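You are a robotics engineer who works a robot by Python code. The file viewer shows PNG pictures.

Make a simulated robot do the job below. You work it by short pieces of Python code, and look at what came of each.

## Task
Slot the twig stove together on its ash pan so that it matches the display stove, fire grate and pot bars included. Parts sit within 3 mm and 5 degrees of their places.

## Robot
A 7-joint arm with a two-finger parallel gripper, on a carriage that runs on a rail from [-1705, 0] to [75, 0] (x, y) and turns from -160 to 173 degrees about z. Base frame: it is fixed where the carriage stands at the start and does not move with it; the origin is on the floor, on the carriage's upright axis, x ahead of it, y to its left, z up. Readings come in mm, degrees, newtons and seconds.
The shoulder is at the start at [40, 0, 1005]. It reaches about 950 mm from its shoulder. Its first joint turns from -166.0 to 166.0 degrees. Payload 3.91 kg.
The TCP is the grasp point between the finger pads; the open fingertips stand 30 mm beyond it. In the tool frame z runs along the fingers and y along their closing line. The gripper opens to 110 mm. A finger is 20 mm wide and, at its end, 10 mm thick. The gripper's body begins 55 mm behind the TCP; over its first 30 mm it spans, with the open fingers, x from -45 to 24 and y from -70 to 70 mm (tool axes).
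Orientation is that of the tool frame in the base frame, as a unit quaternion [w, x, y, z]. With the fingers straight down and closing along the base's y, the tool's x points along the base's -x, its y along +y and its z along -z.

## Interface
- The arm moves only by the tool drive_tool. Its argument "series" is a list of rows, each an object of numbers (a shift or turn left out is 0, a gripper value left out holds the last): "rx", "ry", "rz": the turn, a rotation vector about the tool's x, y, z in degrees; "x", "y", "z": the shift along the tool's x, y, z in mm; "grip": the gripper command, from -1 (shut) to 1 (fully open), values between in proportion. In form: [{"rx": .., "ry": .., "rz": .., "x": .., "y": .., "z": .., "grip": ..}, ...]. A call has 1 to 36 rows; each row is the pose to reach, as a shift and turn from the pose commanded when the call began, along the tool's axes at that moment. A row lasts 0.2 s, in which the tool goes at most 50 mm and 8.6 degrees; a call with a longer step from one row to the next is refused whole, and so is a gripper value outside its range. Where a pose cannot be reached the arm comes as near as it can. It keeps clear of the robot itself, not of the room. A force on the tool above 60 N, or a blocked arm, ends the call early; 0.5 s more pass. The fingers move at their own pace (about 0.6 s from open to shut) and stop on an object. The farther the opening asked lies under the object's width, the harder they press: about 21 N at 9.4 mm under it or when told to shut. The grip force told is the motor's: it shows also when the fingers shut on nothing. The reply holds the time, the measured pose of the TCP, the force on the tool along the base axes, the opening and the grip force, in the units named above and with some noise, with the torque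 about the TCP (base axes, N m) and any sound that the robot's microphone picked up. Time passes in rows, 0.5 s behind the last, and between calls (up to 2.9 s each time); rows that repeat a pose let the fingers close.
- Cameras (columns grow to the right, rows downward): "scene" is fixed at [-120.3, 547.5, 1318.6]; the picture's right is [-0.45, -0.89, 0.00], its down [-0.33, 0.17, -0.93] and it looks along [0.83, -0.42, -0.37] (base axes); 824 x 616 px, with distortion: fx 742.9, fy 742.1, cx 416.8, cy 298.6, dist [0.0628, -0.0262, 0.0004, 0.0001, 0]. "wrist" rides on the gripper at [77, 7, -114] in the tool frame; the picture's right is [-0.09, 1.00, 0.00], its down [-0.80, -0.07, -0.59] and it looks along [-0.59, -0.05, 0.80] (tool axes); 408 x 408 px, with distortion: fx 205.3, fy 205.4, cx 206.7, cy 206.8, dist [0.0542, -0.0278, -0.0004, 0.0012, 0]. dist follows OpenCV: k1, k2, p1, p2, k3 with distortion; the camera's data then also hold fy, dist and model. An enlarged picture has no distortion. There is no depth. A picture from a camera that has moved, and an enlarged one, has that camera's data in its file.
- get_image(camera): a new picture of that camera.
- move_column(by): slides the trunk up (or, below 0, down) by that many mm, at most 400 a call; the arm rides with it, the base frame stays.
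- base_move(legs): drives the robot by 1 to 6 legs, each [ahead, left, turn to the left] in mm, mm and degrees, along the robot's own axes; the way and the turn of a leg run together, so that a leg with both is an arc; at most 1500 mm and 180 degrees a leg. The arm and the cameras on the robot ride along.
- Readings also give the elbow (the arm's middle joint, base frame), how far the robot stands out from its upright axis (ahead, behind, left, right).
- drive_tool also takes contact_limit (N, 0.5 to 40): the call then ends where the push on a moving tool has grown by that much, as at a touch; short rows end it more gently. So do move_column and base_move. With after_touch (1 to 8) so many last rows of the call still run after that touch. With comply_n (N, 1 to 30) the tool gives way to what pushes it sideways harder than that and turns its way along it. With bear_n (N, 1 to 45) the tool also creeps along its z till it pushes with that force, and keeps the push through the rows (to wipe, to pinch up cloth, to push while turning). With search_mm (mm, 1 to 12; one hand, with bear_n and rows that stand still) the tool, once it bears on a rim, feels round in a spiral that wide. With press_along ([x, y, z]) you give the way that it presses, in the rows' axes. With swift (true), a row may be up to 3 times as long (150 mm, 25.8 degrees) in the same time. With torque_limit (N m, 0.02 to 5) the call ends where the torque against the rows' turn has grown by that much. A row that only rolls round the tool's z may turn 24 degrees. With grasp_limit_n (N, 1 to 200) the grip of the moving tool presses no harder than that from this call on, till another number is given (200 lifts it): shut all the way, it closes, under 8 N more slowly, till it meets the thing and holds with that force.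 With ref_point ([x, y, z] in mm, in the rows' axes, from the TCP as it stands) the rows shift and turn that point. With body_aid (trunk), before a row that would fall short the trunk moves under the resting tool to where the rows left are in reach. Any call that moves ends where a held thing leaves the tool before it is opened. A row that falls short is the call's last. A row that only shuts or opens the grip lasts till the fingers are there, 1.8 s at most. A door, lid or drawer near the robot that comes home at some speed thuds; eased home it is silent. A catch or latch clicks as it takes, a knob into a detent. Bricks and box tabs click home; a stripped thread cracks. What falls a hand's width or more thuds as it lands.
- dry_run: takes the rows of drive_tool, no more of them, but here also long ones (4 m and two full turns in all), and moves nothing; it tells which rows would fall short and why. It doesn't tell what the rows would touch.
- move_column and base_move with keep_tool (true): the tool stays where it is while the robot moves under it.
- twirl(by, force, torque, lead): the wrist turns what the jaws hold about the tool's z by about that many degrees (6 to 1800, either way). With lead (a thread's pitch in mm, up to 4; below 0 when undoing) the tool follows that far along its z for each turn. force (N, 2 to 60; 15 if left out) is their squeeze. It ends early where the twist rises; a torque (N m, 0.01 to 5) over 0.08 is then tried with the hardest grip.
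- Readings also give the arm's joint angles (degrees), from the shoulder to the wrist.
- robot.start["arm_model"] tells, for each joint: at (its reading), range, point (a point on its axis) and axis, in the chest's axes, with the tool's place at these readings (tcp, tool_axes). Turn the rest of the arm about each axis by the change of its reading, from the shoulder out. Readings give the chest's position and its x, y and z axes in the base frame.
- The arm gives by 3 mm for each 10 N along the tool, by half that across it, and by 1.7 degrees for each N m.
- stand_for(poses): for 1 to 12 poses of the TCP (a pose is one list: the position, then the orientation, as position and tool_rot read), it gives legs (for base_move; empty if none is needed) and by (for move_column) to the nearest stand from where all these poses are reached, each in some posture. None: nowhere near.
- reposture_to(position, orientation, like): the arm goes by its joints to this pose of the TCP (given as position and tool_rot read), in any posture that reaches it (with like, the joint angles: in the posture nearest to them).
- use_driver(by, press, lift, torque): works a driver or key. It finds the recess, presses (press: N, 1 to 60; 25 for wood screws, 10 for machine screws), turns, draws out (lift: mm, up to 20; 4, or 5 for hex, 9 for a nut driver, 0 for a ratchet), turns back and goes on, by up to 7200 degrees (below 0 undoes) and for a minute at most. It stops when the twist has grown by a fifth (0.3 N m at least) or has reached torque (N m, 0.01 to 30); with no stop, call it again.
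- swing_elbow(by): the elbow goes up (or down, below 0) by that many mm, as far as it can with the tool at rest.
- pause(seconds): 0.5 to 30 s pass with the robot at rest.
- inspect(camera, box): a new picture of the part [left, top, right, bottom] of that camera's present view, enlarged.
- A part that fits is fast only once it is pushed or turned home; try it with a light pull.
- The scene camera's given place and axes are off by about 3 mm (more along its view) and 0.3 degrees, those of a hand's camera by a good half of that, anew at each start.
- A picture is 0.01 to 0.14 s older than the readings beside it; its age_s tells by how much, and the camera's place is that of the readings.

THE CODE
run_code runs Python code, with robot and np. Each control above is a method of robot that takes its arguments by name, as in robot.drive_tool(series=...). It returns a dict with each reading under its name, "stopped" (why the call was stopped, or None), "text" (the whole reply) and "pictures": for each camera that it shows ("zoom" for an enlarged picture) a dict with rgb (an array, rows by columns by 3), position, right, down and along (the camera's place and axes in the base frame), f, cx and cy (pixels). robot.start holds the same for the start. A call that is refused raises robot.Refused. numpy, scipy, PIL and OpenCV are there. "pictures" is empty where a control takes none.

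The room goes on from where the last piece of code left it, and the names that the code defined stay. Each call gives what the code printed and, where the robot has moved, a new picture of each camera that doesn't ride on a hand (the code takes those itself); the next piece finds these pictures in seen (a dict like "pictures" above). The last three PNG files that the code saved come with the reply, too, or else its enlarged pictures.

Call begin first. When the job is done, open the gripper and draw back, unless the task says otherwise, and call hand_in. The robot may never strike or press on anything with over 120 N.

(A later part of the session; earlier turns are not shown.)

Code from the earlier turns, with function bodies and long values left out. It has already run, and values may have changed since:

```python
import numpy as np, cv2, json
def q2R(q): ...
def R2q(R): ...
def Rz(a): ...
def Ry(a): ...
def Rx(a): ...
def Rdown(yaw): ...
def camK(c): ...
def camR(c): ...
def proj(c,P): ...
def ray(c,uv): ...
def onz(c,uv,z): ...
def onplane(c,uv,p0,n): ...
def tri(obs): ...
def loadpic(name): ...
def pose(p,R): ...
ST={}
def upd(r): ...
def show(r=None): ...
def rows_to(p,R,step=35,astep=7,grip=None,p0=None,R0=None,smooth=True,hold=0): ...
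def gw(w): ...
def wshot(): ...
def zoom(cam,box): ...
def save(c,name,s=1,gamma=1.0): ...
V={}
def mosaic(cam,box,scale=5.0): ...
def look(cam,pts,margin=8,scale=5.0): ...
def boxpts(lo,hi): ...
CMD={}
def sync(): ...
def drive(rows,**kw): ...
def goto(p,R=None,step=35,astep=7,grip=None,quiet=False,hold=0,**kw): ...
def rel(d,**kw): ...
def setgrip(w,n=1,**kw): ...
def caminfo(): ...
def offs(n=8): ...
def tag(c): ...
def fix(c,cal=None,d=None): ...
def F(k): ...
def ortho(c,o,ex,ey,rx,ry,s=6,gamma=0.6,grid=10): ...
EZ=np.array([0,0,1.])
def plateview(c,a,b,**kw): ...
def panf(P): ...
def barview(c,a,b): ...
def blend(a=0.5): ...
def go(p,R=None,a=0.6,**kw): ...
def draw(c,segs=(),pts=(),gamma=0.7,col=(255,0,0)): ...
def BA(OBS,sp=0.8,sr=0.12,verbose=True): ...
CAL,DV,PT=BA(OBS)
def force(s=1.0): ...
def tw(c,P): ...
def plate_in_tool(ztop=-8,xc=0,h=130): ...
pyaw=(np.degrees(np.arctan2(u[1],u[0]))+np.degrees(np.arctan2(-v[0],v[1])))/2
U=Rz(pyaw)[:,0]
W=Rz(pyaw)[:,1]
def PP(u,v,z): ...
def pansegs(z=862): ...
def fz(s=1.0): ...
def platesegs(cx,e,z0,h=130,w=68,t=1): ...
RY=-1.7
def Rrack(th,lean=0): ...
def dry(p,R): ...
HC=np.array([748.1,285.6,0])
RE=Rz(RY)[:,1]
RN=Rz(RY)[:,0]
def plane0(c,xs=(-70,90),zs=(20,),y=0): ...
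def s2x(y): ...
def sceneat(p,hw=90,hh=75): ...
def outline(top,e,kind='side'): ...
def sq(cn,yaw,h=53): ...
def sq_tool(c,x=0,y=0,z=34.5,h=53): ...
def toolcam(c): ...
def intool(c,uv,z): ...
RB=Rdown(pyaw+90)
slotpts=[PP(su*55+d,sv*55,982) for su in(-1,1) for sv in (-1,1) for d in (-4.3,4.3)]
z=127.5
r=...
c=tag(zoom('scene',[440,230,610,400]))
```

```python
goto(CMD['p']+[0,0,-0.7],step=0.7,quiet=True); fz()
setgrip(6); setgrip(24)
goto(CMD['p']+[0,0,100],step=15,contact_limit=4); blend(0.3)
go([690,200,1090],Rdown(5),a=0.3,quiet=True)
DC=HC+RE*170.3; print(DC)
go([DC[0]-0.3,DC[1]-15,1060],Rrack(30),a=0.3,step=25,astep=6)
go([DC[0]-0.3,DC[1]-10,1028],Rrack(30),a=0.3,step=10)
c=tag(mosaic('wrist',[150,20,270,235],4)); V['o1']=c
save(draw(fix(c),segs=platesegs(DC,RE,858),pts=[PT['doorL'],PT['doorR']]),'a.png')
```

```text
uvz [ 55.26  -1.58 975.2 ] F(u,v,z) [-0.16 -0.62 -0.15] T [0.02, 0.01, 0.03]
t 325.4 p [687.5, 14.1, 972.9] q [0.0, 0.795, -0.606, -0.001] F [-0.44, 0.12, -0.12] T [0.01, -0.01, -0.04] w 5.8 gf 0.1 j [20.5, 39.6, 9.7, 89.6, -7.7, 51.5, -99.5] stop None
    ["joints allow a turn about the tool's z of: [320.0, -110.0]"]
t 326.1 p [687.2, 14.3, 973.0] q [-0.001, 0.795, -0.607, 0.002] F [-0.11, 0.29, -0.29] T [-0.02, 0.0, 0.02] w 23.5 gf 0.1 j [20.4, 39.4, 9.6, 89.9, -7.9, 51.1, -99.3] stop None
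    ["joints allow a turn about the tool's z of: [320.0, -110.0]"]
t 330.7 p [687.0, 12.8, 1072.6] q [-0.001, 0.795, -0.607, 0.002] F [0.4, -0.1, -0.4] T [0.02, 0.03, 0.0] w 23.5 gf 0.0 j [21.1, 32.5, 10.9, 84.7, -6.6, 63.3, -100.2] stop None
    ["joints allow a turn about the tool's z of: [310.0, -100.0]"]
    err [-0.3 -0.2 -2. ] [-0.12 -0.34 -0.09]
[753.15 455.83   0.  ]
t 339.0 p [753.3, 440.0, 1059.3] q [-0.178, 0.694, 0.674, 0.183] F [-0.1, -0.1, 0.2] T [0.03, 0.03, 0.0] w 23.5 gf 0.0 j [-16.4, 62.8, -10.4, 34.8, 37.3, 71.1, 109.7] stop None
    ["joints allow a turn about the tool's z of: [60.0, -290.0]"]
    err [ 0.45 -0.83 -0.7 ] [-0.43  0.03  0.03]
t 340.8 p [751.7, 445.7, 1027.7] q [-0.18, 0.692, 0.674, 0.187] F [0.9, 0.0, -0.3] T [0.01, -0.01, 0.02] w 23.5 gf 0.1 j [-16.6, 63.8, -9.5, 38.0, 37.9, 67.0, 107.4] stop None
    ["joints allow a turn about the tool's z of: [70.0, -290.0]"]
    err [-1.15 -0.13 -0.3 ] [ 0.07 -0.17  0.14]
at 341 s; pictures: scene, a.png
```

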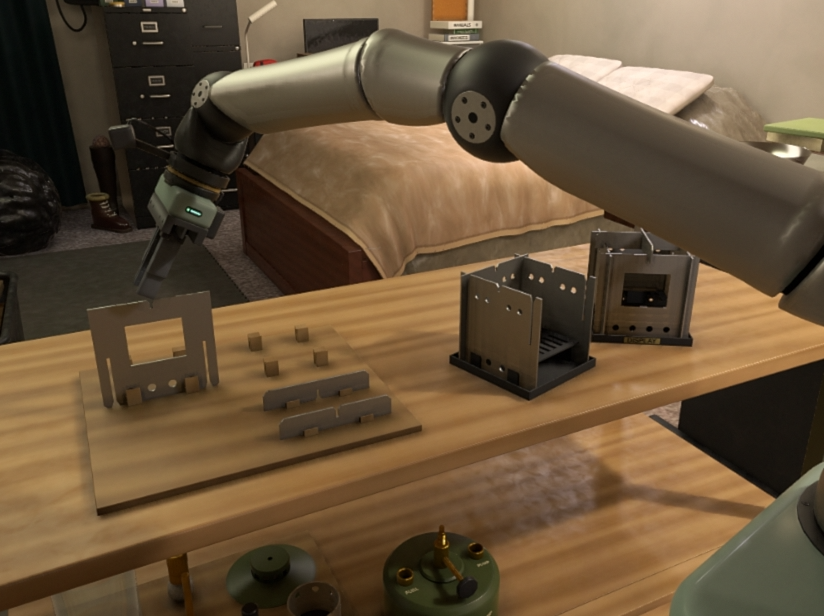

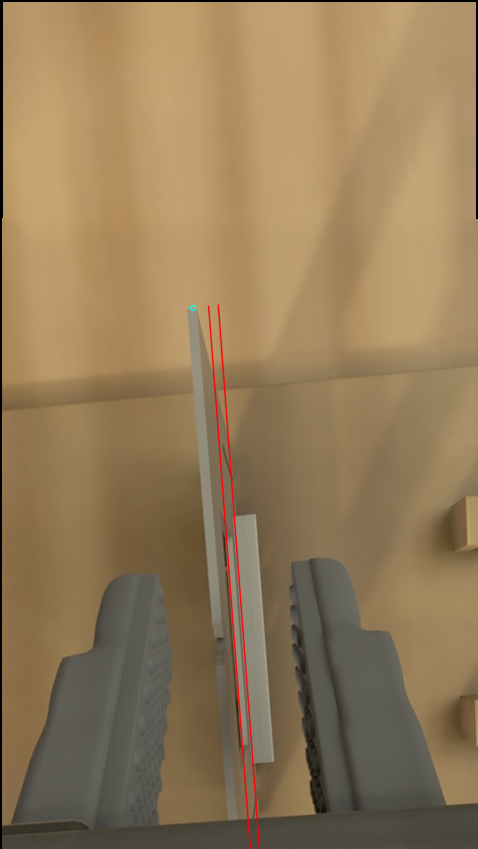

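```python
def cmdcam(c):
    d=dict(c); d['tp']=c['cp']; d['tR']=c['cR']; return fix(d)
c=cmdcam(V['o1'])
for nm,uv,z in (('top',[[188,310],[197,310],[226,819],[236,819]],988),('lip',[[235,516],[255,514],[273,762]],889),('foot',[[232,480]],862)):
    P=onz(c,uv,z); print(nm,(P-DC)@RN,(P-DC)@RE)
go([DC[0]-0.7,DC[1]-5.5,983],Rrack(30),a=0.25,step=10,contact_limit=5)
setgrip(10); setgrip(0); print(force(2),ST['r']['torque'])
```

```text
top [-4.35 -2.5  -5.1  -2.9 ] [ 67.59  67.41 -39.47 -39.62]
lip [-0.11  6.48  6.32] [ 40.    40.07 -42.38]
foot [-0.78] [56.63]
t 343.3 p [752.3, 449.7, 981.9] q [-0.179, 0.692, 0.674, 0.188] F [-0.5, 0.2, -1.0] T [-0.02, 0.0, -0.01] w 23.5 gf 0.0 j [-16.8, 66.5, -8.7, 39.7, 38.4, 62.9, 105.4] stop None
    ["joints allow a turn about the tool's z of: [70.0, -290.0]"]
    err [-0.15 -0.63 -1.1 ] [ 0.07 -0.33  0.1 ]
t 343.6 p [752.0, 449.8, 982.0] q [-0.179, 0.694, 0.671, 0.189] F [0.07, 0.14, 0.36] T [0.01, 0.02, 0.02] w 9.7 gf 0.0 j [-16.9, 66.2, -8.8, 40.3, 38.5, 62.4, 105.6] stop None
    ["joints allow a turn about the tool's z of: [70.0, -290.0]"]
t 344.0 p [752.0, 449.8, 981.9] q [-0.18, 0.694, 0.671, 0.189] F [-0.39, 0.18, -0.47] T [0.07, 0.06, 0.06] w 1.7 gf 21.2 j [-16.9, 66.2, -8.8, 40.3, 38.5, 62.5, 105.6] stop None
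    ["joints allow a turn about the tool's z of: [70.0, -290.0]"]
[-0.16 -0.08  0.09] [0.03, 0.05, 0.07]
at 346 s; pictures: scene
```

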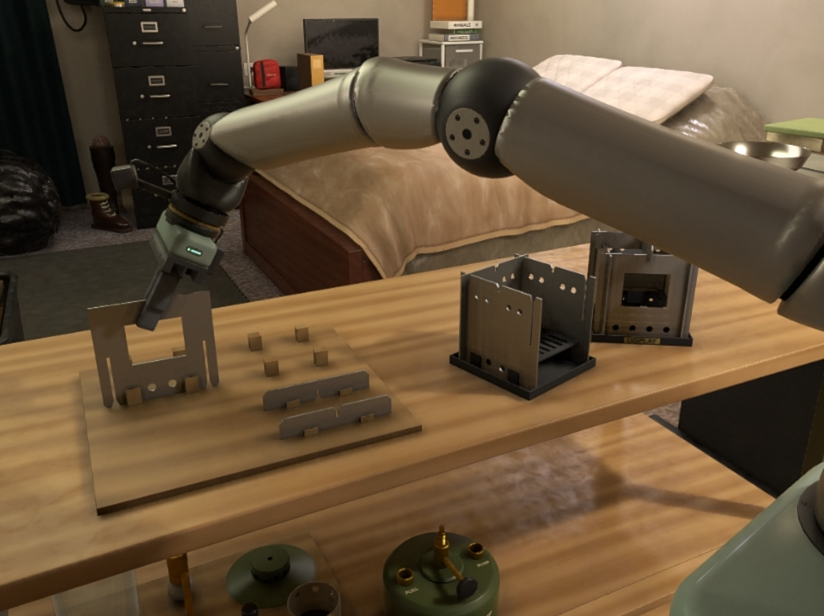

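```python
goto(CMD['p']+[0,0,32],step=6,contact_limit=10); print(force(1.5),ST['r']['torque'])
go([715,390,1140],Rrack(30),a=0.25,step=20)
c=sceneat(ST['p']+[0,5,-55]); V['so2']=c
save(draw(fix(c),segs=outline(CMD['p']+RE*5.5+[0,0,5.5]-RN,RE)),'c.png')
RDo=Rz(pyaw)@Rx(30)@Rdown(-90)
go(PP(-55,-5.5,1140),RDo,a=0.3,step=30)
go(PP(-55,-5.5,1125),RDo,a=0.3,step=8)
go(PP(-55,-5.5,1112),RDo,a=0.25,step=5,contact_limit=3)
c=tag(mosaic('wrist',[130,40,380,235],4)); V['o3']=c
save(draw(fix(c),segs=pansegs()+platesegs(PP(0,-55,0),U,852)+platesegs(PP(0,55,0),U,852),pts=slotpts,gamma=0.6),'a.png')
c=tag(zoom('scene',[490,220,627,323])); V['so3']=c
save(draw(fix(c),segs=outline(PP(-56,0,1117.5),W),pts=slotpts,gamma=0.6),'b.png',1.4)
```

```text
t 348.3 p [753.0, 451.0, 1013.7] q [-0.18, 0.694, 0.671, 0.187] F [-0.8, -1.2, -1.6] T [-0.01, 0.0, -0.02] w 1.8 gf 21.0 j [-16.9, 64.8, -9.2, 38.1, 37.8, 65.7, 107.6] stop None
    ["joints allow a turn about the tool's z of: [70.0, -290.0]"]
    err [ 0.59  0.83 -1.02] [ 0.08  0.02 -0.27]
[ 0.    0.   -1.91] [-0.01, -0.02, -0.03]
t 352.3 p [714.5, 389.8, 1139.7] q [-0.18, 0.694, 0.671, 0.187] F [-0.5, -0.6, -2.1] T [-0.03, -0.02, 0.02] w 1.8 gf 21.0 j [-16.5, 45.9, -12.1, 54.8, 38.2, 70.2, 104.8] stop None
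    ["joints allow a turn about the tool's z of: [70.0, -300.0]"]
    err [-0.5 -0.2 -0.3] [ 0.1  -0.07 -0.25]
t 356.3 p [582.3, -19.4, 1140.8] q [-0.206, 0.585, 0.769, 0.155] F [-0.1, 0.7, -1.0] T [-0.01, -0.02, -0.08] w 1.8 gf 20.5 j [15.3, 21.9, -17.0, 95.2, 31.0, 83.2, 47.3] stop None
    ["joints allow a turn about the tool's z of: [130.0, -230.0]"]
    err [0.02 1.28 0.8 ] [-0.16  0.11 -0.11]
t 357.7 p [582.3, -20.2, 1124.2] q [-0.206, 0.585, 0.769, 0.155] F [-0.1, -0.1, -2.3] T [-0.01, -0.01, 0.03] w 1.8 gf 21.4 j [15.5, 22.9, -16.9, 96.5, 31.4, 81.3, 46.1] stop None
    ["joints allow a turn about the tool's z of: [150.0, -230.0]"]
    err [ 0.02  0.48 -0.8 ] [-0.16  0.11 -0.11]
t 359.2 p [582.1, -19.6, 1112.8] q [-0.206, 0.585, 0.769, 0.155] F [0.1, 0.2, -2.1] T [-0.02, 0.0, -0.03] w 1.8 gf 21.1 j [15.6, 23.6, -16.8, 97.4, 31.7, 79.9, 45.2] stop None
    ["joints allow a turn about the tool's z of: [150.0, -230.0]"]
    err [-0.18  1.08  0.8 ] [-0.16  0.11 -0.11]
at 359 s; pictures: scene, c.png, a.png, b.png
```

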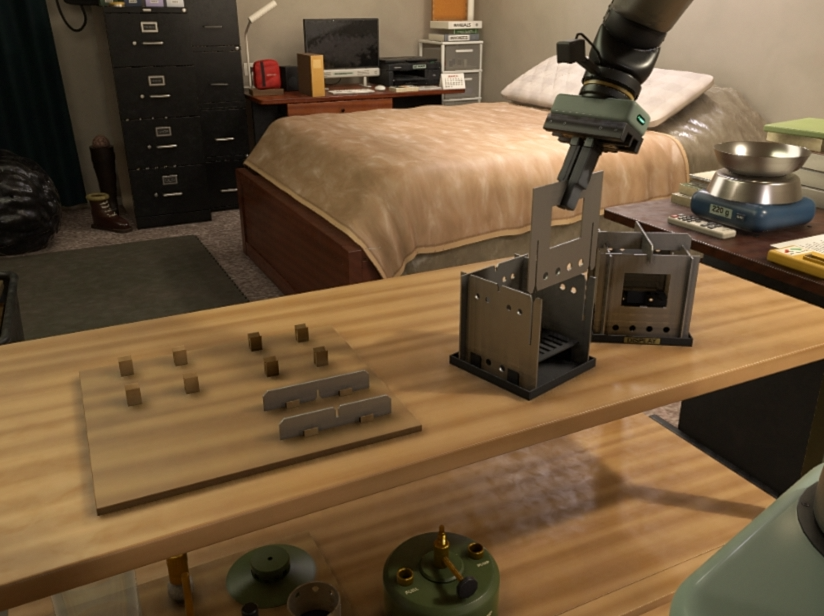

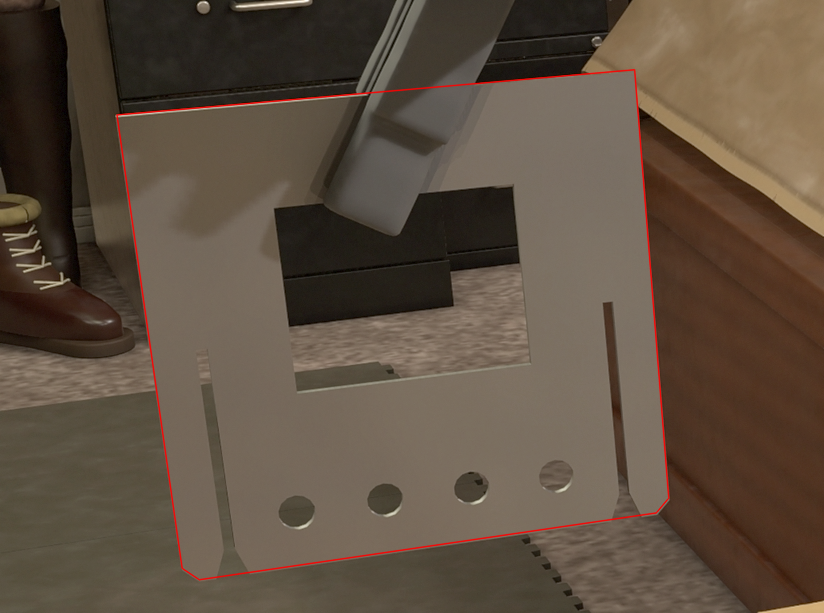

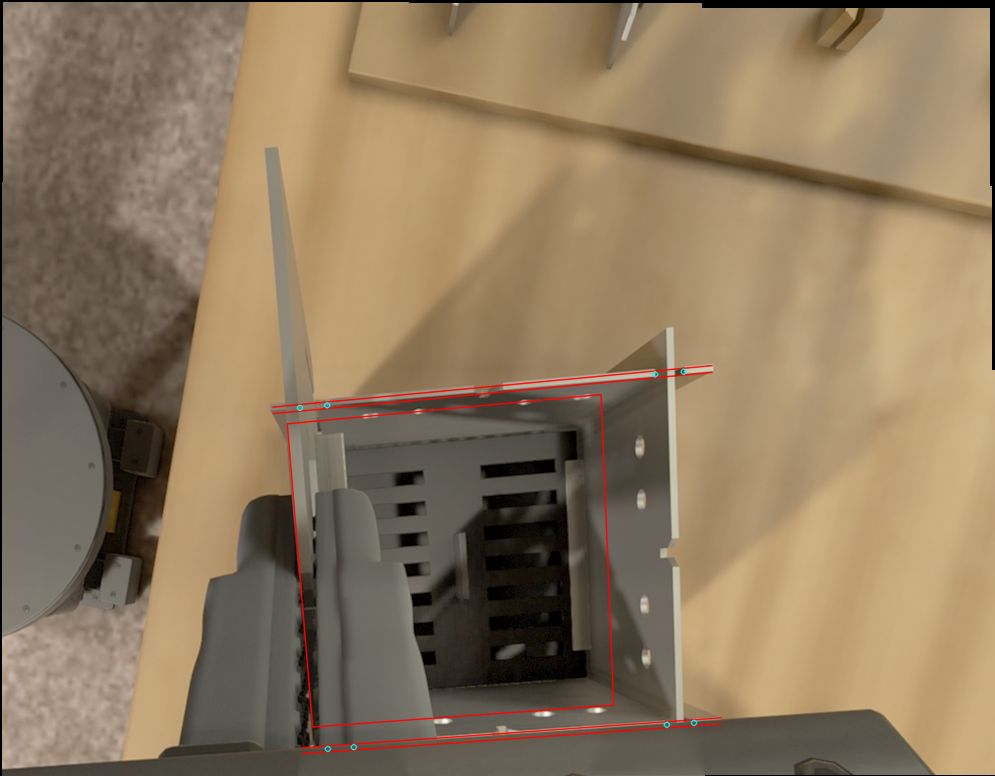

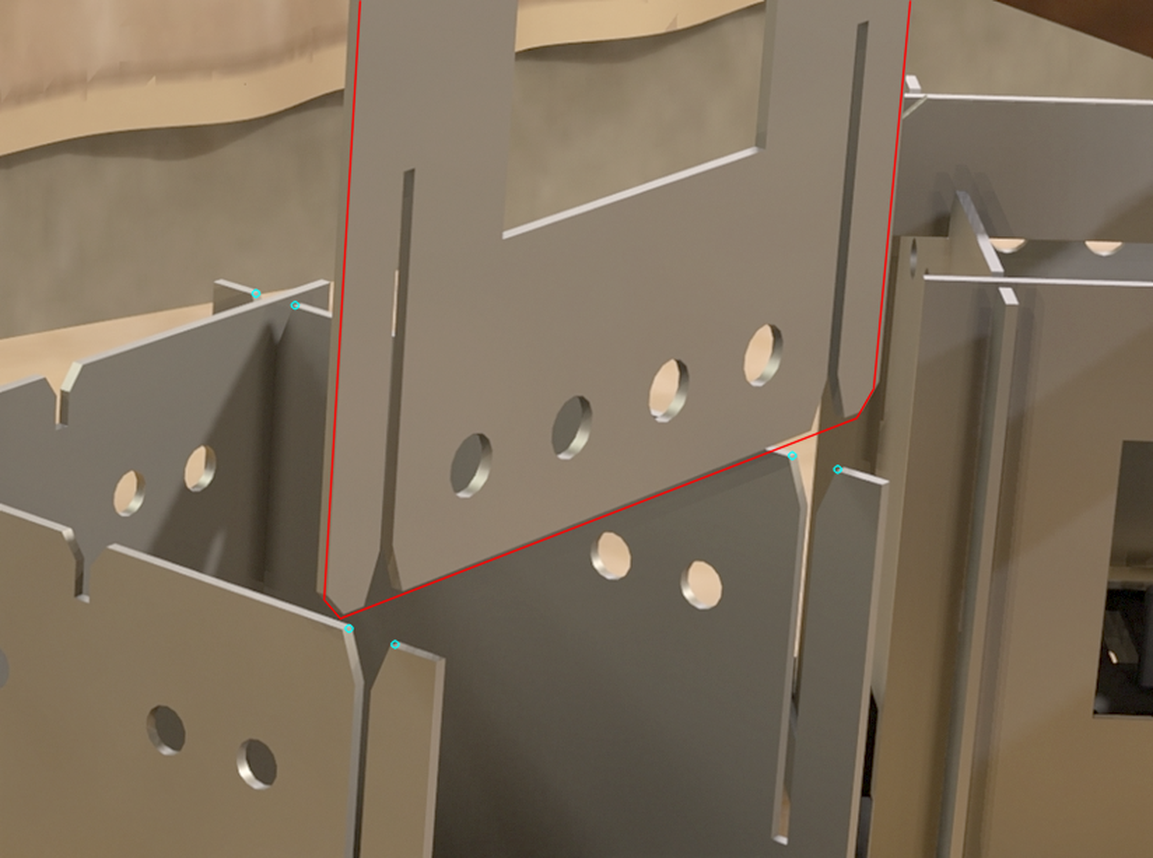

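```python
c=fix(V['o3']); zt=c['tp'][2]
print('TCP',panf(c['tp']))
print('door far top corner',panf(onz(c,[[265,148],[277,147]],zt+5.5)))
print('door foot corner',panf(onz(c,[[313,392]],zt+5.5-126)))
print('back plate end',panf(onz(c,[[666,328],[673,328]],982)),'notch',panf(onz(c,[[675,553]],982)))
print('S2 end',panf(onz(c,[[272,409],[713,369]],982)))
```

```text
TCP [[ -54.88   -4.41 1112.8 ]]
door far top corner [[ -55.63   68.1  1118.3 ]
 [ -53.82   68.05 1118.3 ]]
door foot corner [[-54.41  57.23 992.3 ]]
back plate end [[ 54.53  68.27 982.  ]
 [ 56.63  68.07 982.  ]] notch [[ 55.11  -0.25 982.  ]]
S2 end [[-67.99  55.3  982.  ]
 [ 68.25  54.82 982.  ]]
at 359 s; pictures: none, as the robot has not moved
```

```python
for dz,st in ((-22,1.5),(-35,3),(-28,2),(-28,2),(-17,2),(-10,0.7)):
    r=goto(CMD['p']+[0,0,dz],step=st,contact_limit=4,quiet=True); f=fz()
    if r['stopped']: break
c=tag(zoom('scene',[440,230,610,400])); save(draw(fix(c),segs=outline(PP(-56,0,982),W),gamma=0.6),'b.png',1.4)
```

```text
uvz [ -55.4    -4.06 1090.6 ] F(u,v,z) [-0.13 -0.1  -2.15] T [-0.03, -0.01, 0.01]
   uvz [ -54.31   -4.98 1055.2 ] F(u,v,z) [-0.12  0.03 -2.09] T [-0.02, -0.01, 0.0]
   uvz [ -55.18   -4.74 1027.3 ] F(u,v,z) [-0.25  0.26 -2.19] T [0.0, 0.0, -0.02]
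   uvz [-53.66  -6.   997.  ] F(u,v,z) [-0.8   0.62 -1.96] T [0.04, 0.04, -0.03]
   uvz [-55.33  -4.91 982.  ] F(u,v,z) [ 0.09  0.17 -1.79] T [-0.03, -0.03, -0.01]
t 384.9 p [581.5, -18.9, 976.9] q [-0.205, 0.586, 0.768, 0.156] F [0.3, 0.1, -1.8] T [-0.02, -0.01, 0.03] w 1.8 gf 21.3 j [17.6, 34.7, -14.2, 104.3, 37.0, 64.9, 35.1] stop stopped in row 14: the force on the tool changed by as much as was asked; the commanded pose now lies on the row's line, as far along as the tool got
    ["joints allow a turn about the tool's z of: [150.0, -290.0]", "stopped in row 14: the force on the tool changed by as much as was asked; the commanded pose now lies on the row's line, as far along as the tool got"]
    err [-0.73  1.51  4.7 ] [-0.1  -0.03 -0.28]
   uvz [-54.89  -4.09 975.7 ] F(u,v,z) [-0.1   0.76 -1.12] T [0.05, 0.01, 0.02]
at 386 s; pictures: scene, b.png
```

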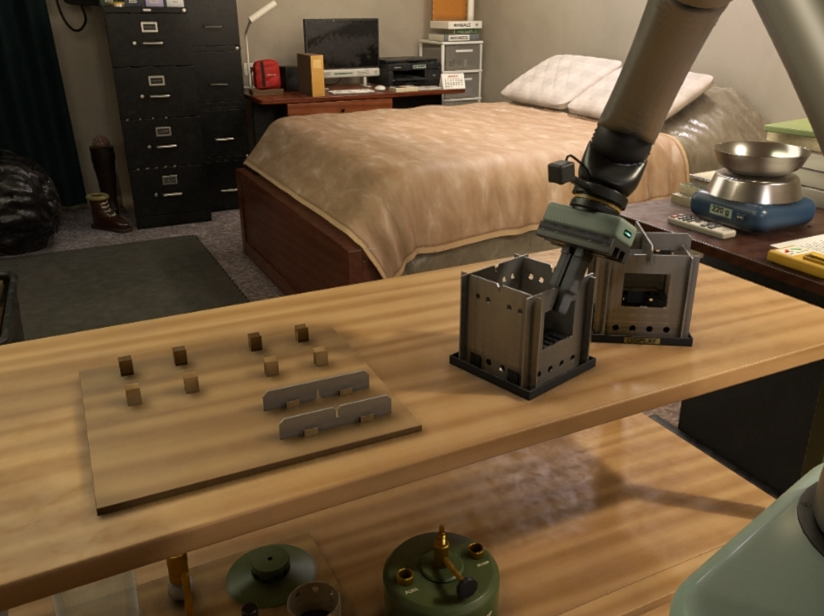

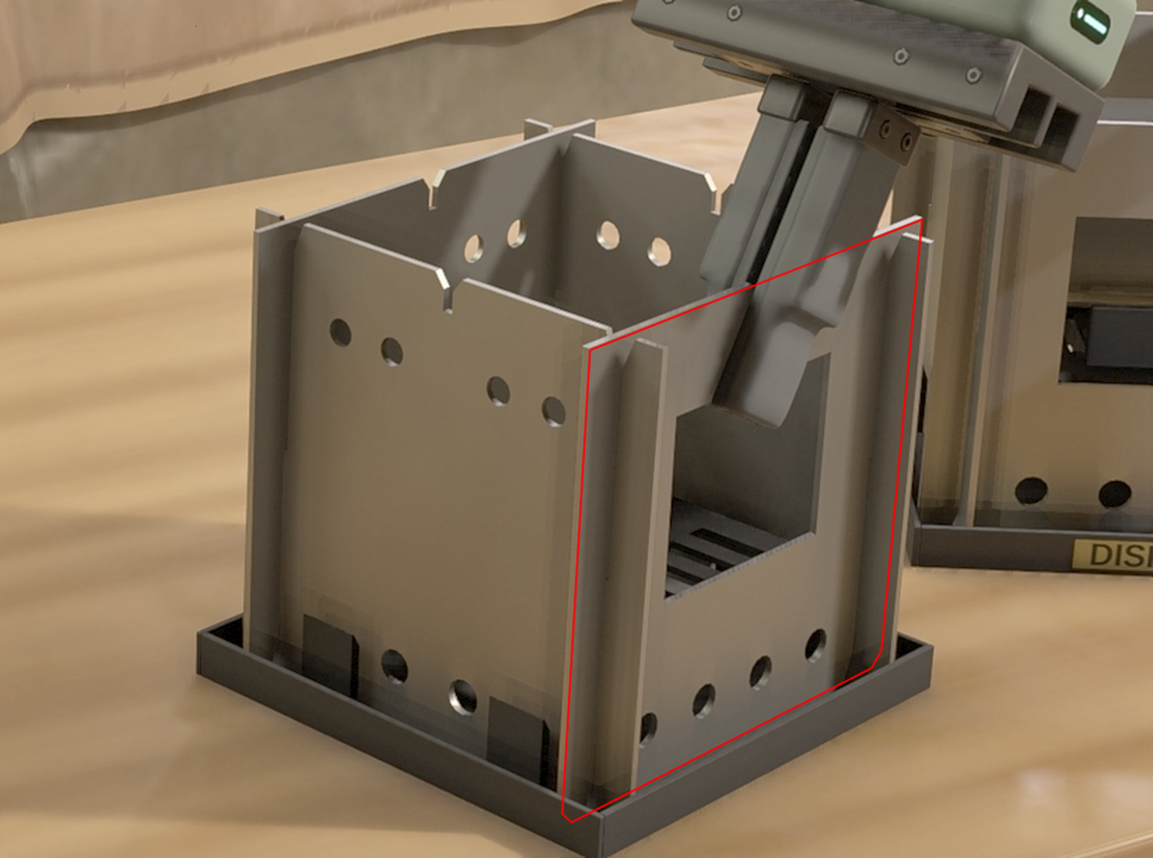

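```python
goto(CMD['p']+[0,0,-0.4],step=0.4,quiet=True); fz()
setgrip(6); setgrip(22)
goto(CMD['p']+[0,0,90]-W*15,step=15,contact_limit=4); blend(0.3)
b2a=tri([(F('r0'),(1056,108)),(F('z2'),(635,454))])[0]; b2b=tri([(F('r1'),(1061,134)),(F('z2'),(334,521))])[0]
b1a=tri([(F('r0'),(797,131)),(F('z2'),(571,381))])[0]; b1b=tri([(F('r1'),(801,158)),(F('z2'),(287,441))])[0]
B2=(b2a+b2b)/2+RN; B1=(b1a+b1b)/2+RN; print(B2,B1)
RP=Rdown(RY+90)
go([600,140,1085],Rdown(0),a=0.3,quiet=True)
go([B2[0],B2[1],1050],RP,a=0.3)
go([B2[0],B2[1],935],RP,a=0.3,step=25)
c=tag(mosaic('wrist',[130,20,290,235],4)); V['q1']=c
save(draw(cmdcam(c),segs=platesegs(B2,RE,858,h=26,w=62)+platesegs(B1,RE,858,h=26,w=62)),'a.png')
```

```text
uvz [-54.89  -4.09 975.7 ] F(u,v,z) [-0.28  1.29 -0.9 ] T [0.03, 0.05, 0.04]
t 387.7 p [582.1, -19.4, 975.8] q [-0.207, 0.585, 0.769, 0.155] F [-0.01, 0.26, -0.04] T [0.01, -0.02, -0.01] w 5.9 gf 0.1 j [17.7, 34.9, -14.2, 104.1, 37.0, 65.1, 35.1] stop None
    ["joints allow a turn about the tool's z of: [150.0, -290.0]"]
t 388.3 p [582.1, -19.4, 975.8] q [-0.207, 0.585, 0.769, 0.155] F [0.26, 0.09, -0.27] T [0.0, 0.03, -0.02] w 21.7 gf 0.2 j [17.7, 34.9, -14.2, 104.1, 37.0, 65.1, 35.1] stop None
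    ["joints allow a turn about the tool's z of: [150.0, -290.0]"]
t 392.5 p [584.9, -35.5, 1066.4] q [-0.207, 0.585, 0.769, 0.155] F [0.1, 0.1, 0.3] T [0.02, 0.01, -0.01] w 21.7 gf 0.0 j [17.8, 27.8, -16.2, 99.0, 32.8, 75.7, 40.8] stop None
    ["joints allow a turn about the tool's z of: [140.0, -300.0]"]
    err [-0.64 -2.15 -0.1 ] [0.05 0.2  0.21]
[587.62 290.25 883.88] [657.79 288.1  883.87]
t 399.2 p [588.2, 290.2, 1050.8] q [-0.001, -0.697, 0.717, 0.001] F [-0.2, -0.4, -0.5] T [-0.01, 0.02, 0.02] w 21.7 gf 0.1 j [-4.8, 31.3, 16.2, 91.2, -9.6, 59.1, -50.6] stop None
    ["joints allow a turn about the tool's z of: [270.0, -160.0]"]
    err [ 0.58 -0.05  0.8 ] [0.   0.16 0.08]
t 401.3 p [587.0, 291.1, 935.2] q [-0.002, -0.697, 0.717, 0.001] F [-0.3, -0.8, 0.3] T [0.01, -0.03, -0.01] w 21.7 gf 0.0 j [-6.4, 40.6, 14.0, 95.8, -12.6, 45.3, -48.1] stop None
    ["joints allow a turn about the tool's z of: [270.0, -160.0]"]
    err [-0.62  0.85  0.2 ] [-0.08  0.24  0.08]
at 401 s; pictures: scene, a.png
```

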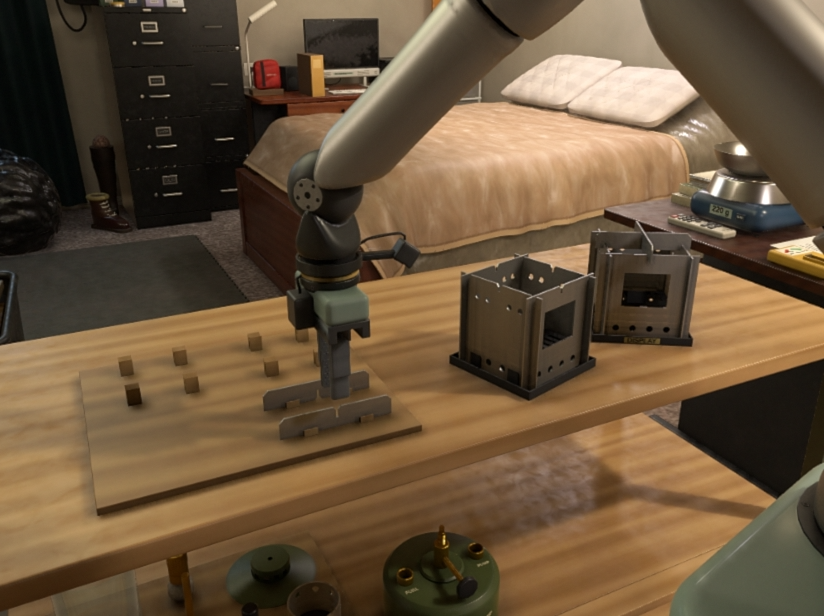

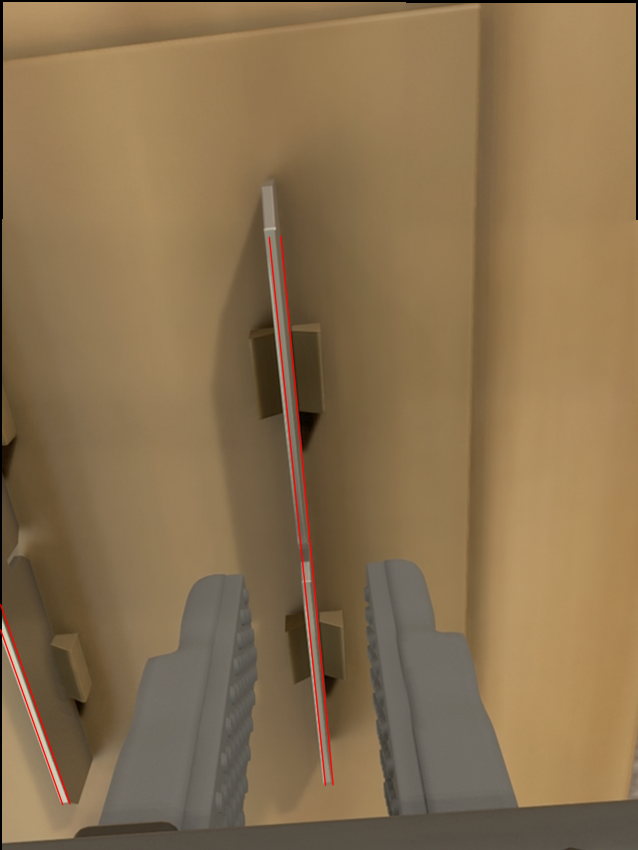

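```python
go([B2[0]+0.4,B2[1]-0.9,895],RP,a=0.25,step=8,contact_limit=5)
setgrip(10); setgrip(0); print(force(1.5),ST['r']['torque'])
goto(CMD['p']+[0,0,20],step=5,contact_limit=8); print(force(1.5),ST['r']['torque'])
go([B2[0],B2[1],1060],RP,a=0.25,step=30,quiet=True)
go(PP(0,0,1060),RB,a=0.3,step=30)
go(PP(0,0,1036),RB,a=0.3,step=8)
go(PP(0,0,1023),RB,a=0.25,step=5,contact_limit=3)
c=tag(mosaic('wrist',[60,40,350,235],4)); V['q2']=c
def barline(top,e):
    pts=[(-62,0),(62,0),(68,-6),(68,-26),(-68,-26),(-68,-6)]
    P=[np.array(top)+a*e+b*EZ for a,b in pts]
    return [(P[i],P[(i+1)%6]) for i in range(6)]
save(c,'a.png',1,0.6)
c=tag(zoom('scene',[455,220,600,328])); V['sq2']=c
save(draw(fix(c),segs=barline(PP(-1,0,1012),W),gamma=0.6),'b.png',1.4)
```

```text
t 403.6 p [588.9, 289.0, 896.2] q [-0.002, -0.697, 0.717, 0.001] F [0.1, -0.4, -0.9] T [0.02, 0.03, 0.03] w 21.7 gf 0.1 j [-6.9, 44.5, 13.0, 96.2, -13.7, 41.0, -47.5] stop None
    ["joints allow a turn about the tool's z of: [270.0, -160.0]"]
    err [ 0.88 -0.35  1.2 ] [-0.08  0.24  0.08]
t 404.2 p [588.9, 289.0, 896.1] q [-0.002, -0.697, 0.717, 0.001] F [-0.26, 0.14, 0.2] T [-0.02, 0.0, 0.0] w 9.7 gf 0.1 j [-6.9, 44.5, 13.0, 96.2, -13.7, 41.0, -47.5] stop None
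    ["joints allow a turn about the tool's z of: [270.0, -160.0]"]
t 404.8 p [588.9, 289.0, 896.0] q [-0.002, -0.697, 0.717, 0.001] F [-0.09, 0.22, -0.04] T [0.0, -0.03, 0.0] w 1.8 gf 20.7 j [-6.9, 44.6, 13.0, 96.2, -13.7, 41.0, -47.5] stop None
    ["joints allow a turn about the tool's z of: [270.0, -160.0]"]
[-0.01  0.    0.17] [0.0, -0.04, 0.0]
t 408.2 p [587.4, 288.5, 915.7] q [-0.001, -0.697, 0.717, 0.002] F [-0.6, 0.4, -0.8] T [0.02, 0.03, 0.0] w 1.8 gf 20.5 j [-6.5, 42.5, 13.6, 96.2, -13.2, 43.0, -47.8] stop None
    ["joints allow a turn about the tool's z of: [270.0, -160.0]"]
    err [-0.84 -0.76  0.4 ] [0.1  0.18 0.06]
[-0.11 -0.02 -0.87] [0.02, -0.01, -0.01]
t 414.6 p [633.8, -1.1, 1059.5] q [0.0, 0.797, -0.605, 0.001] F [0.2, 0.3, 0.0] T [0.0, 0.01, -0.01] w 1.8 gf 20.7 j [27.4, 26.2, 15.8, 97.9, -8.3, 56.9, -100.1] stop None
    ["joints allow a turn about the tool's z of: [330.0, -110.0]"]
    err [ 0.04 -0.53 -0.5 ] [-0.07 -0.09 -0.03]
t 416.1 p [632.6, -0.0, 1035.1] q [0.0, 0.796, -0.605, 0.001] F [0.2, -0.7, -1.1] T [-0.04, 0.02, 0.02] w 1.8 gf 21.1 j [27.0, 27.9, 15.4, 99.4, -9.0, 53.7, -99.4] stop None
    ["joints allow a turn about the tool's z of: [330.0, -110.0]"]
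    err [-1.16  0.57 -0.9 ] [-0.07 -0.09 -0.1 ]
t 417.7 p [634.3, -1.0, 1022.4] q [0.0, 0.796, -0.605, 0.001] F [-0.2, 0.3, -1.2] T [0.0, 0.03, 0.02] w 1.8 gf 20.9 j [26.8, 29.0, 15.2, 99.9, -9.3, 52.2, -99.2] stop None
    ["joints allow a turn about the tool's z of: [330.0, -110.0]"]
    err [ 0.54 -0.43 -0.6 ] [-0.07 -0.09 -0.1 ]
at 418 s; pictures: scene, a.png, b.png
```

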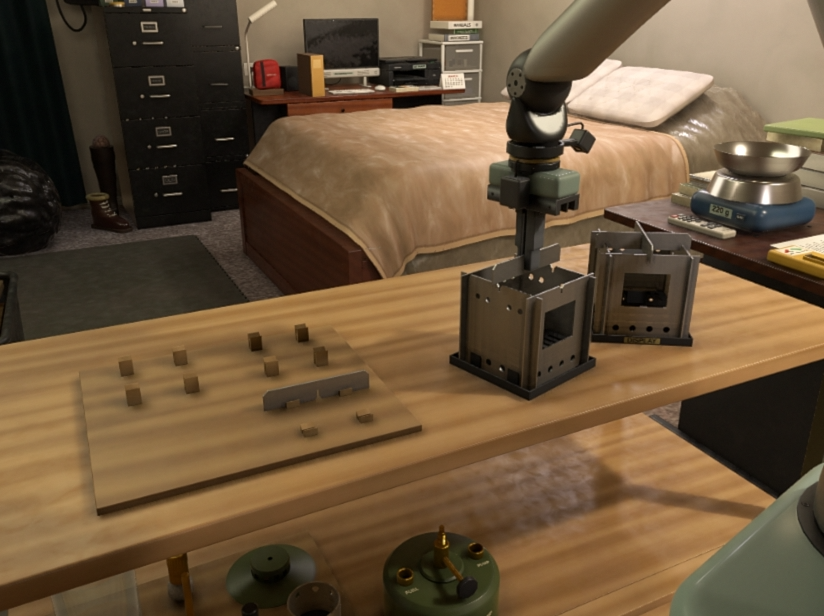

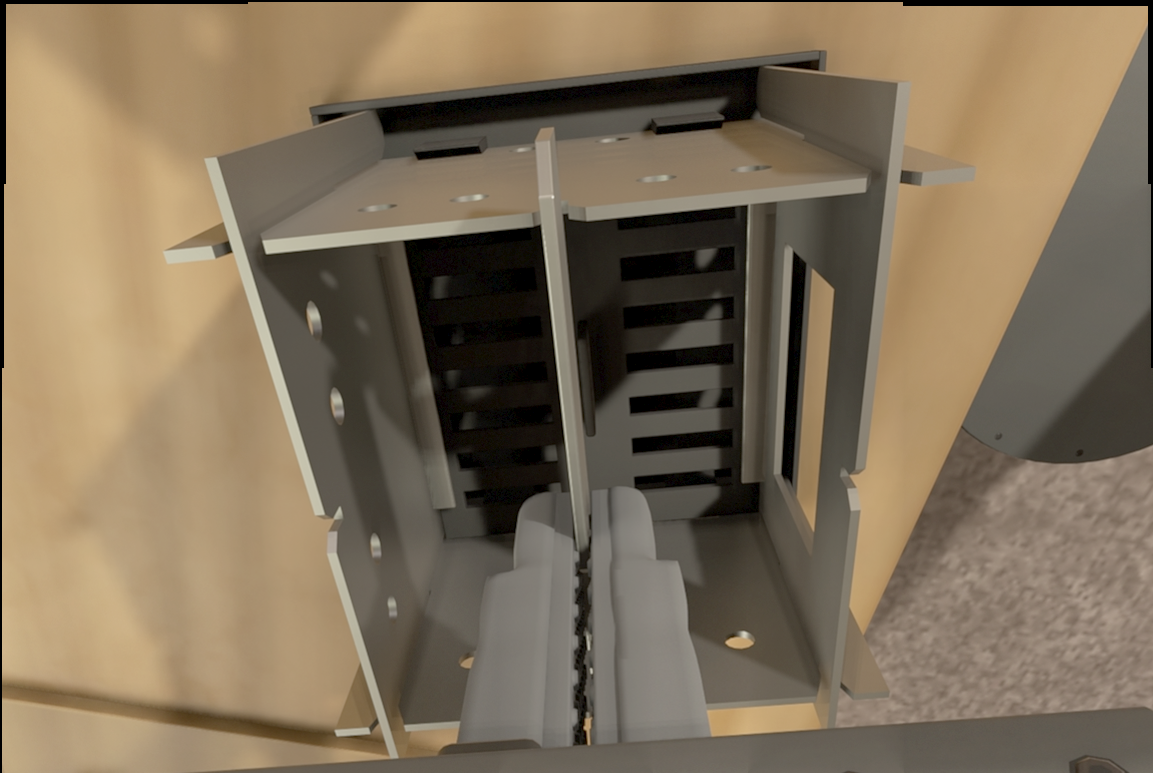

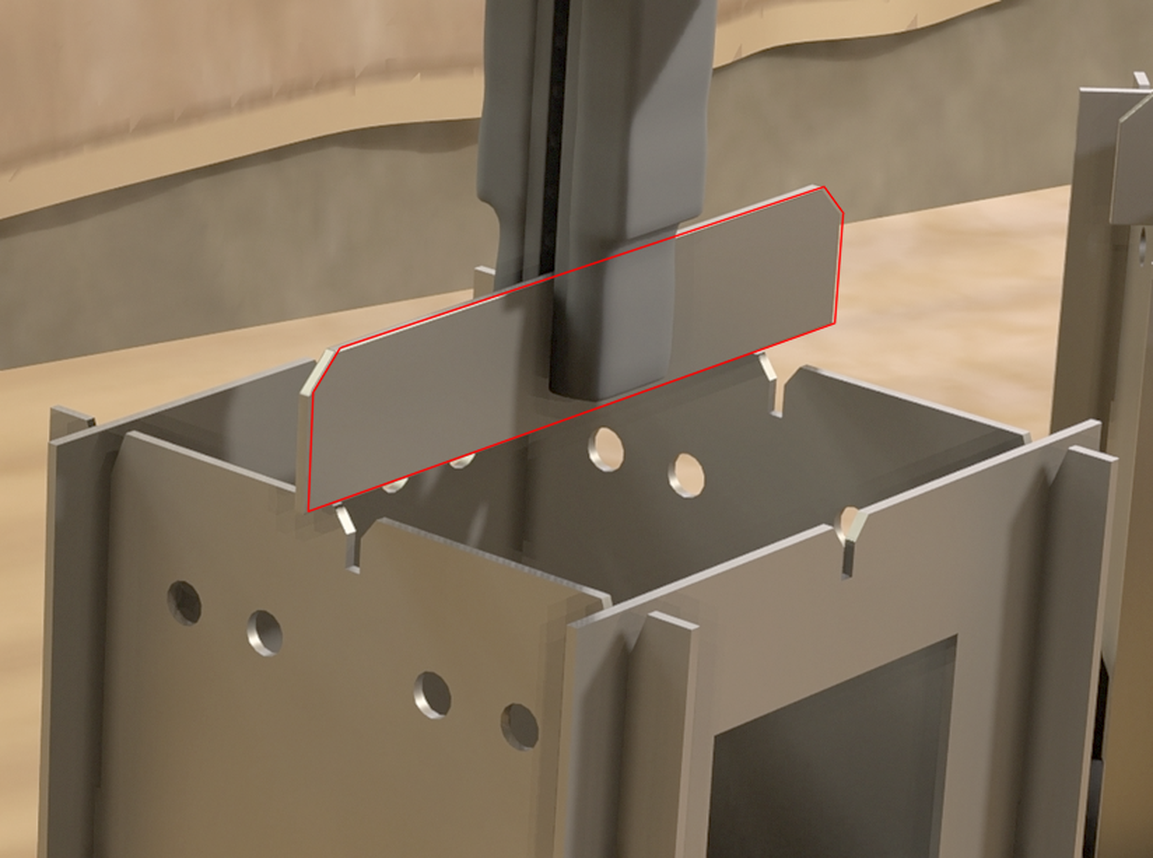

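```python
c=fix(V['q2']); zt=CMD['p'][2]
print('TCP',panf(c['tp']))
be=panf(onz(c,[[547,197]],c['tp'][2]-11.3)); print('bar chamfer start',be,'end',panf(onz(c,[[545,139]],c['tp'][2]-17.3)))
pe=panf(onz(c,[[212,160],[902,83]],982)); print('plate ends',pe,'notches',panf(onz(c,[[334,516],[845,473]],972)))
print('S1 ends',panf(onz(c,[[166,256],[974,172]],982)))
```

```text
TCP [[   0.4    -0.56 1022.4 ]]
bar chamfer start [[   0.19  -62.06 1011.1 ]] end [[  -0.07  -68.23 1005.1 ]]
plate ends [[ 54.96 -68.75 982.  ]
 [-54.8  -68.7  982.  ]] notches [[ 56.42  -0.14 972.  ]
 [-54.93   0.23 972.  ]]
S1 ends [[ 67.94 -55.72 982.  ]
 [-68.09 -55.49 982.  ]]
at 418 s; pictures: none, as the robot has not moved
```

```python
r=goto(CMD['p']-0.3*W+[0,0,-10],step=1.2,contact_limit=2.5); fz()
if not r['stopped']:
    r=goto(CMD['p']+[0,0,-7],step=0.6,contact_limit=3); fz()
c=tag(zoom('scene',[455,220,600,328]))
save(draw(fix(c),segs=barline(PP(-1,0,998),W),gamma=0.6),'b.png',1.4)
```

```text
t 420.3 p [634.6, -1.5, 1012.8] q [0.0, 0.796, -0.605, 0.001] F [-0.5, 0.0, -0.9] T [0.0, -0.02, -0.03] w 1.8 gf 21.3 j [26.7, 29.8, 15.0, 100.4, -9.7, 50.9, -99.0] stop None
    ["joints allow a turn about the tool's z of: [330.0, -110.0]"]
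    err [ 0.62 -0.53 -0.05] [-0.05 -0.07 -0.08]
   uvz [   0.56   -1.12 1012.9 ] F(u,v,z) [ 0.09 -0.09 -0.73] T [0.01, -0.03, 0.0]
t 423.7 p [634.7, -0.7, 1009.5] q [0.0, 0.796, -0.605, 0.001] F [-0.2, -0.9, -0.5] T [0.05, 0.05, -0.01] w 1.8 gf 20.4 j [26.7, 30.1, 15.0, 100.5, -9.7, 50.5, -98.9] stop stopped in row 9: the force on the tool changed by as much as was asked; the commanded pose now lies on the row's line, as far along as the tool got
    ["joints allow a turn about the tool's z of: [330.0, -110.0]", "stopped in row 9: the force on the tool changed by as much as was asked; the commanded pose now lies on the row's line, as far along as the tool got"]
    err [0.72 0.27 3.65] [-0.05 -0.07 -0.08]
   uvz [   0.87   -0.38 1009.5 ] F(u,v,z) [-0.06  0.35 -0.18] T [0.05, 0.02, 0.01]
at 425 s; pictures: scene, b.png
```

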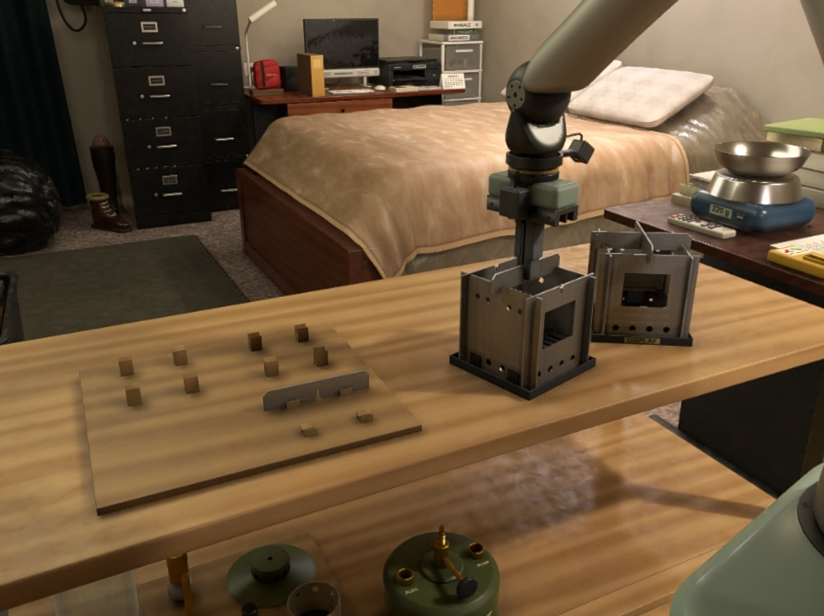

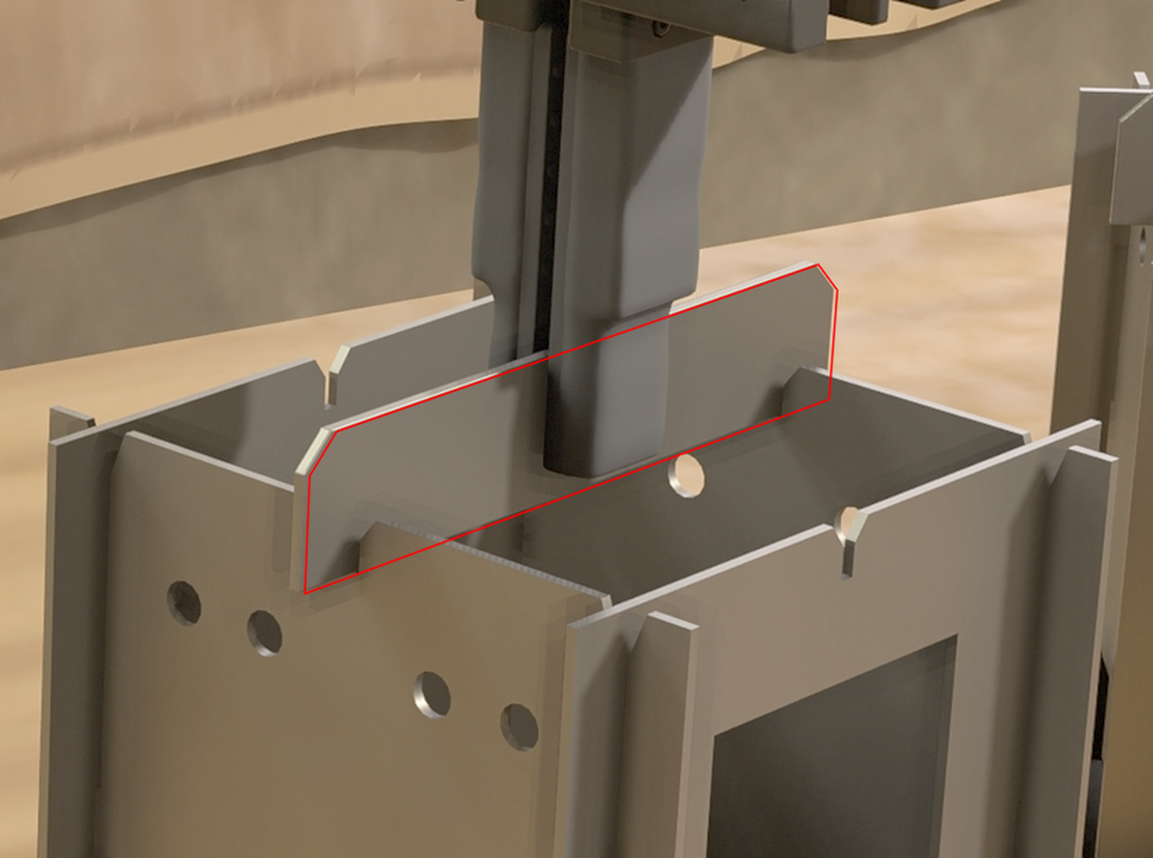

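```python
goto(CMD['p']+[0,0,-0.3],step=0.3,quiet=True)
setgrip(6); setgrip(22)
goto(CMD['p']+[0,0,60],step=12,contact_limit=4); blend(0.3)
T=B1+RE*15
go([T[0],T[1],1065],RP,a=0.3)
go([T[0],T[1],935],RP,a=0.3,step=25)
c=tag(mosaic('wrist',[150,0,270,235],4)); V['q3']=c
save(draw(cmdcam(c),segs=platesegs(B1,RE,858,h=26,w=62)),'a.png')
```

```text
t 425.6 p [634.7, -1.0, 1009.5] q [-0.006, 0.797, -0.604, 0.0] F [-0.36, 0.01, 0.03] T [0.03, -0.02, -0.02] w 5.2 gf 0.0 j [27.1, 30.0, 15.2, 100.7, -9.3, 50.1, -99.4] stop None
    ["joints allow a turn about the tool's z of: [330.0, -110.0]"]
t 426.2 p [634.7, -1.1, 1009.5] q [-0.006, 0.797, -0.604, 0.0] F [0.24, 0.01, 0.44] T [0.01, 0.01, -0.03] w 22.0 gf 0.1 j [27.1, 30.0, 15.2, 100.7, -9.3, 50.1, -99.4] stop None
    ["joints allow a turn about the tool's z of: [330.0, -110.0]"]
t 429.1 p [634.2, -1.6, 1067.2] q [-0.006, 0.797, -0.604, 0.0] F [0.6, 0.2, 0.3] T [0.01, -0.02, 0.02] w 22.0 gf 0.0 j [27.9, 25.6, 16.2, 97.3, -7.7, 57.9, -100.7] stop None
    ["joints allow a turn about the tool's z of: [330.0, -110.0]"]
    err [-0.5 -0.9 -2. ] [ 0.62 -0.32  0.16]
t 431.9 p [657.1, 302.5, 1067.1] q [0.0, -0.699, 0.715, 0.003] F [-0.1, 0.3, 0.1] T [0.02, 0.01, 0.01] w 22.0 gf 0.1 j [-5.0, 40.2, 15.4, 73.1, -10.3, 68.1, -53.8] stop None
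    ["joints allow a turn about the tool's z of: [260.0, -140.0]"]
    err [-1.13 -0.6   2.1 ] [0.25 0.24 0.4 ]
t 434.2 p [656.4, 302.3, 935.5] q [0.001, -0.697, 0.718, 0.0] F [-0.2, 0.5, 1.1] T [0.01, -0.01, -0.04] w 22.0 gf 0.0 j [-5.8, 48.8, 13.6, 79.4, -12.6, 53.2, -51.8] stop None
    ["joints allow a turn about the tool's z of: [260.0, -140.0]"]
    err [-1.83 -0.8   0.5 ] [ 0.08 -0.08 -0.  ]
at 434 s; pictures: scene, a.png
```

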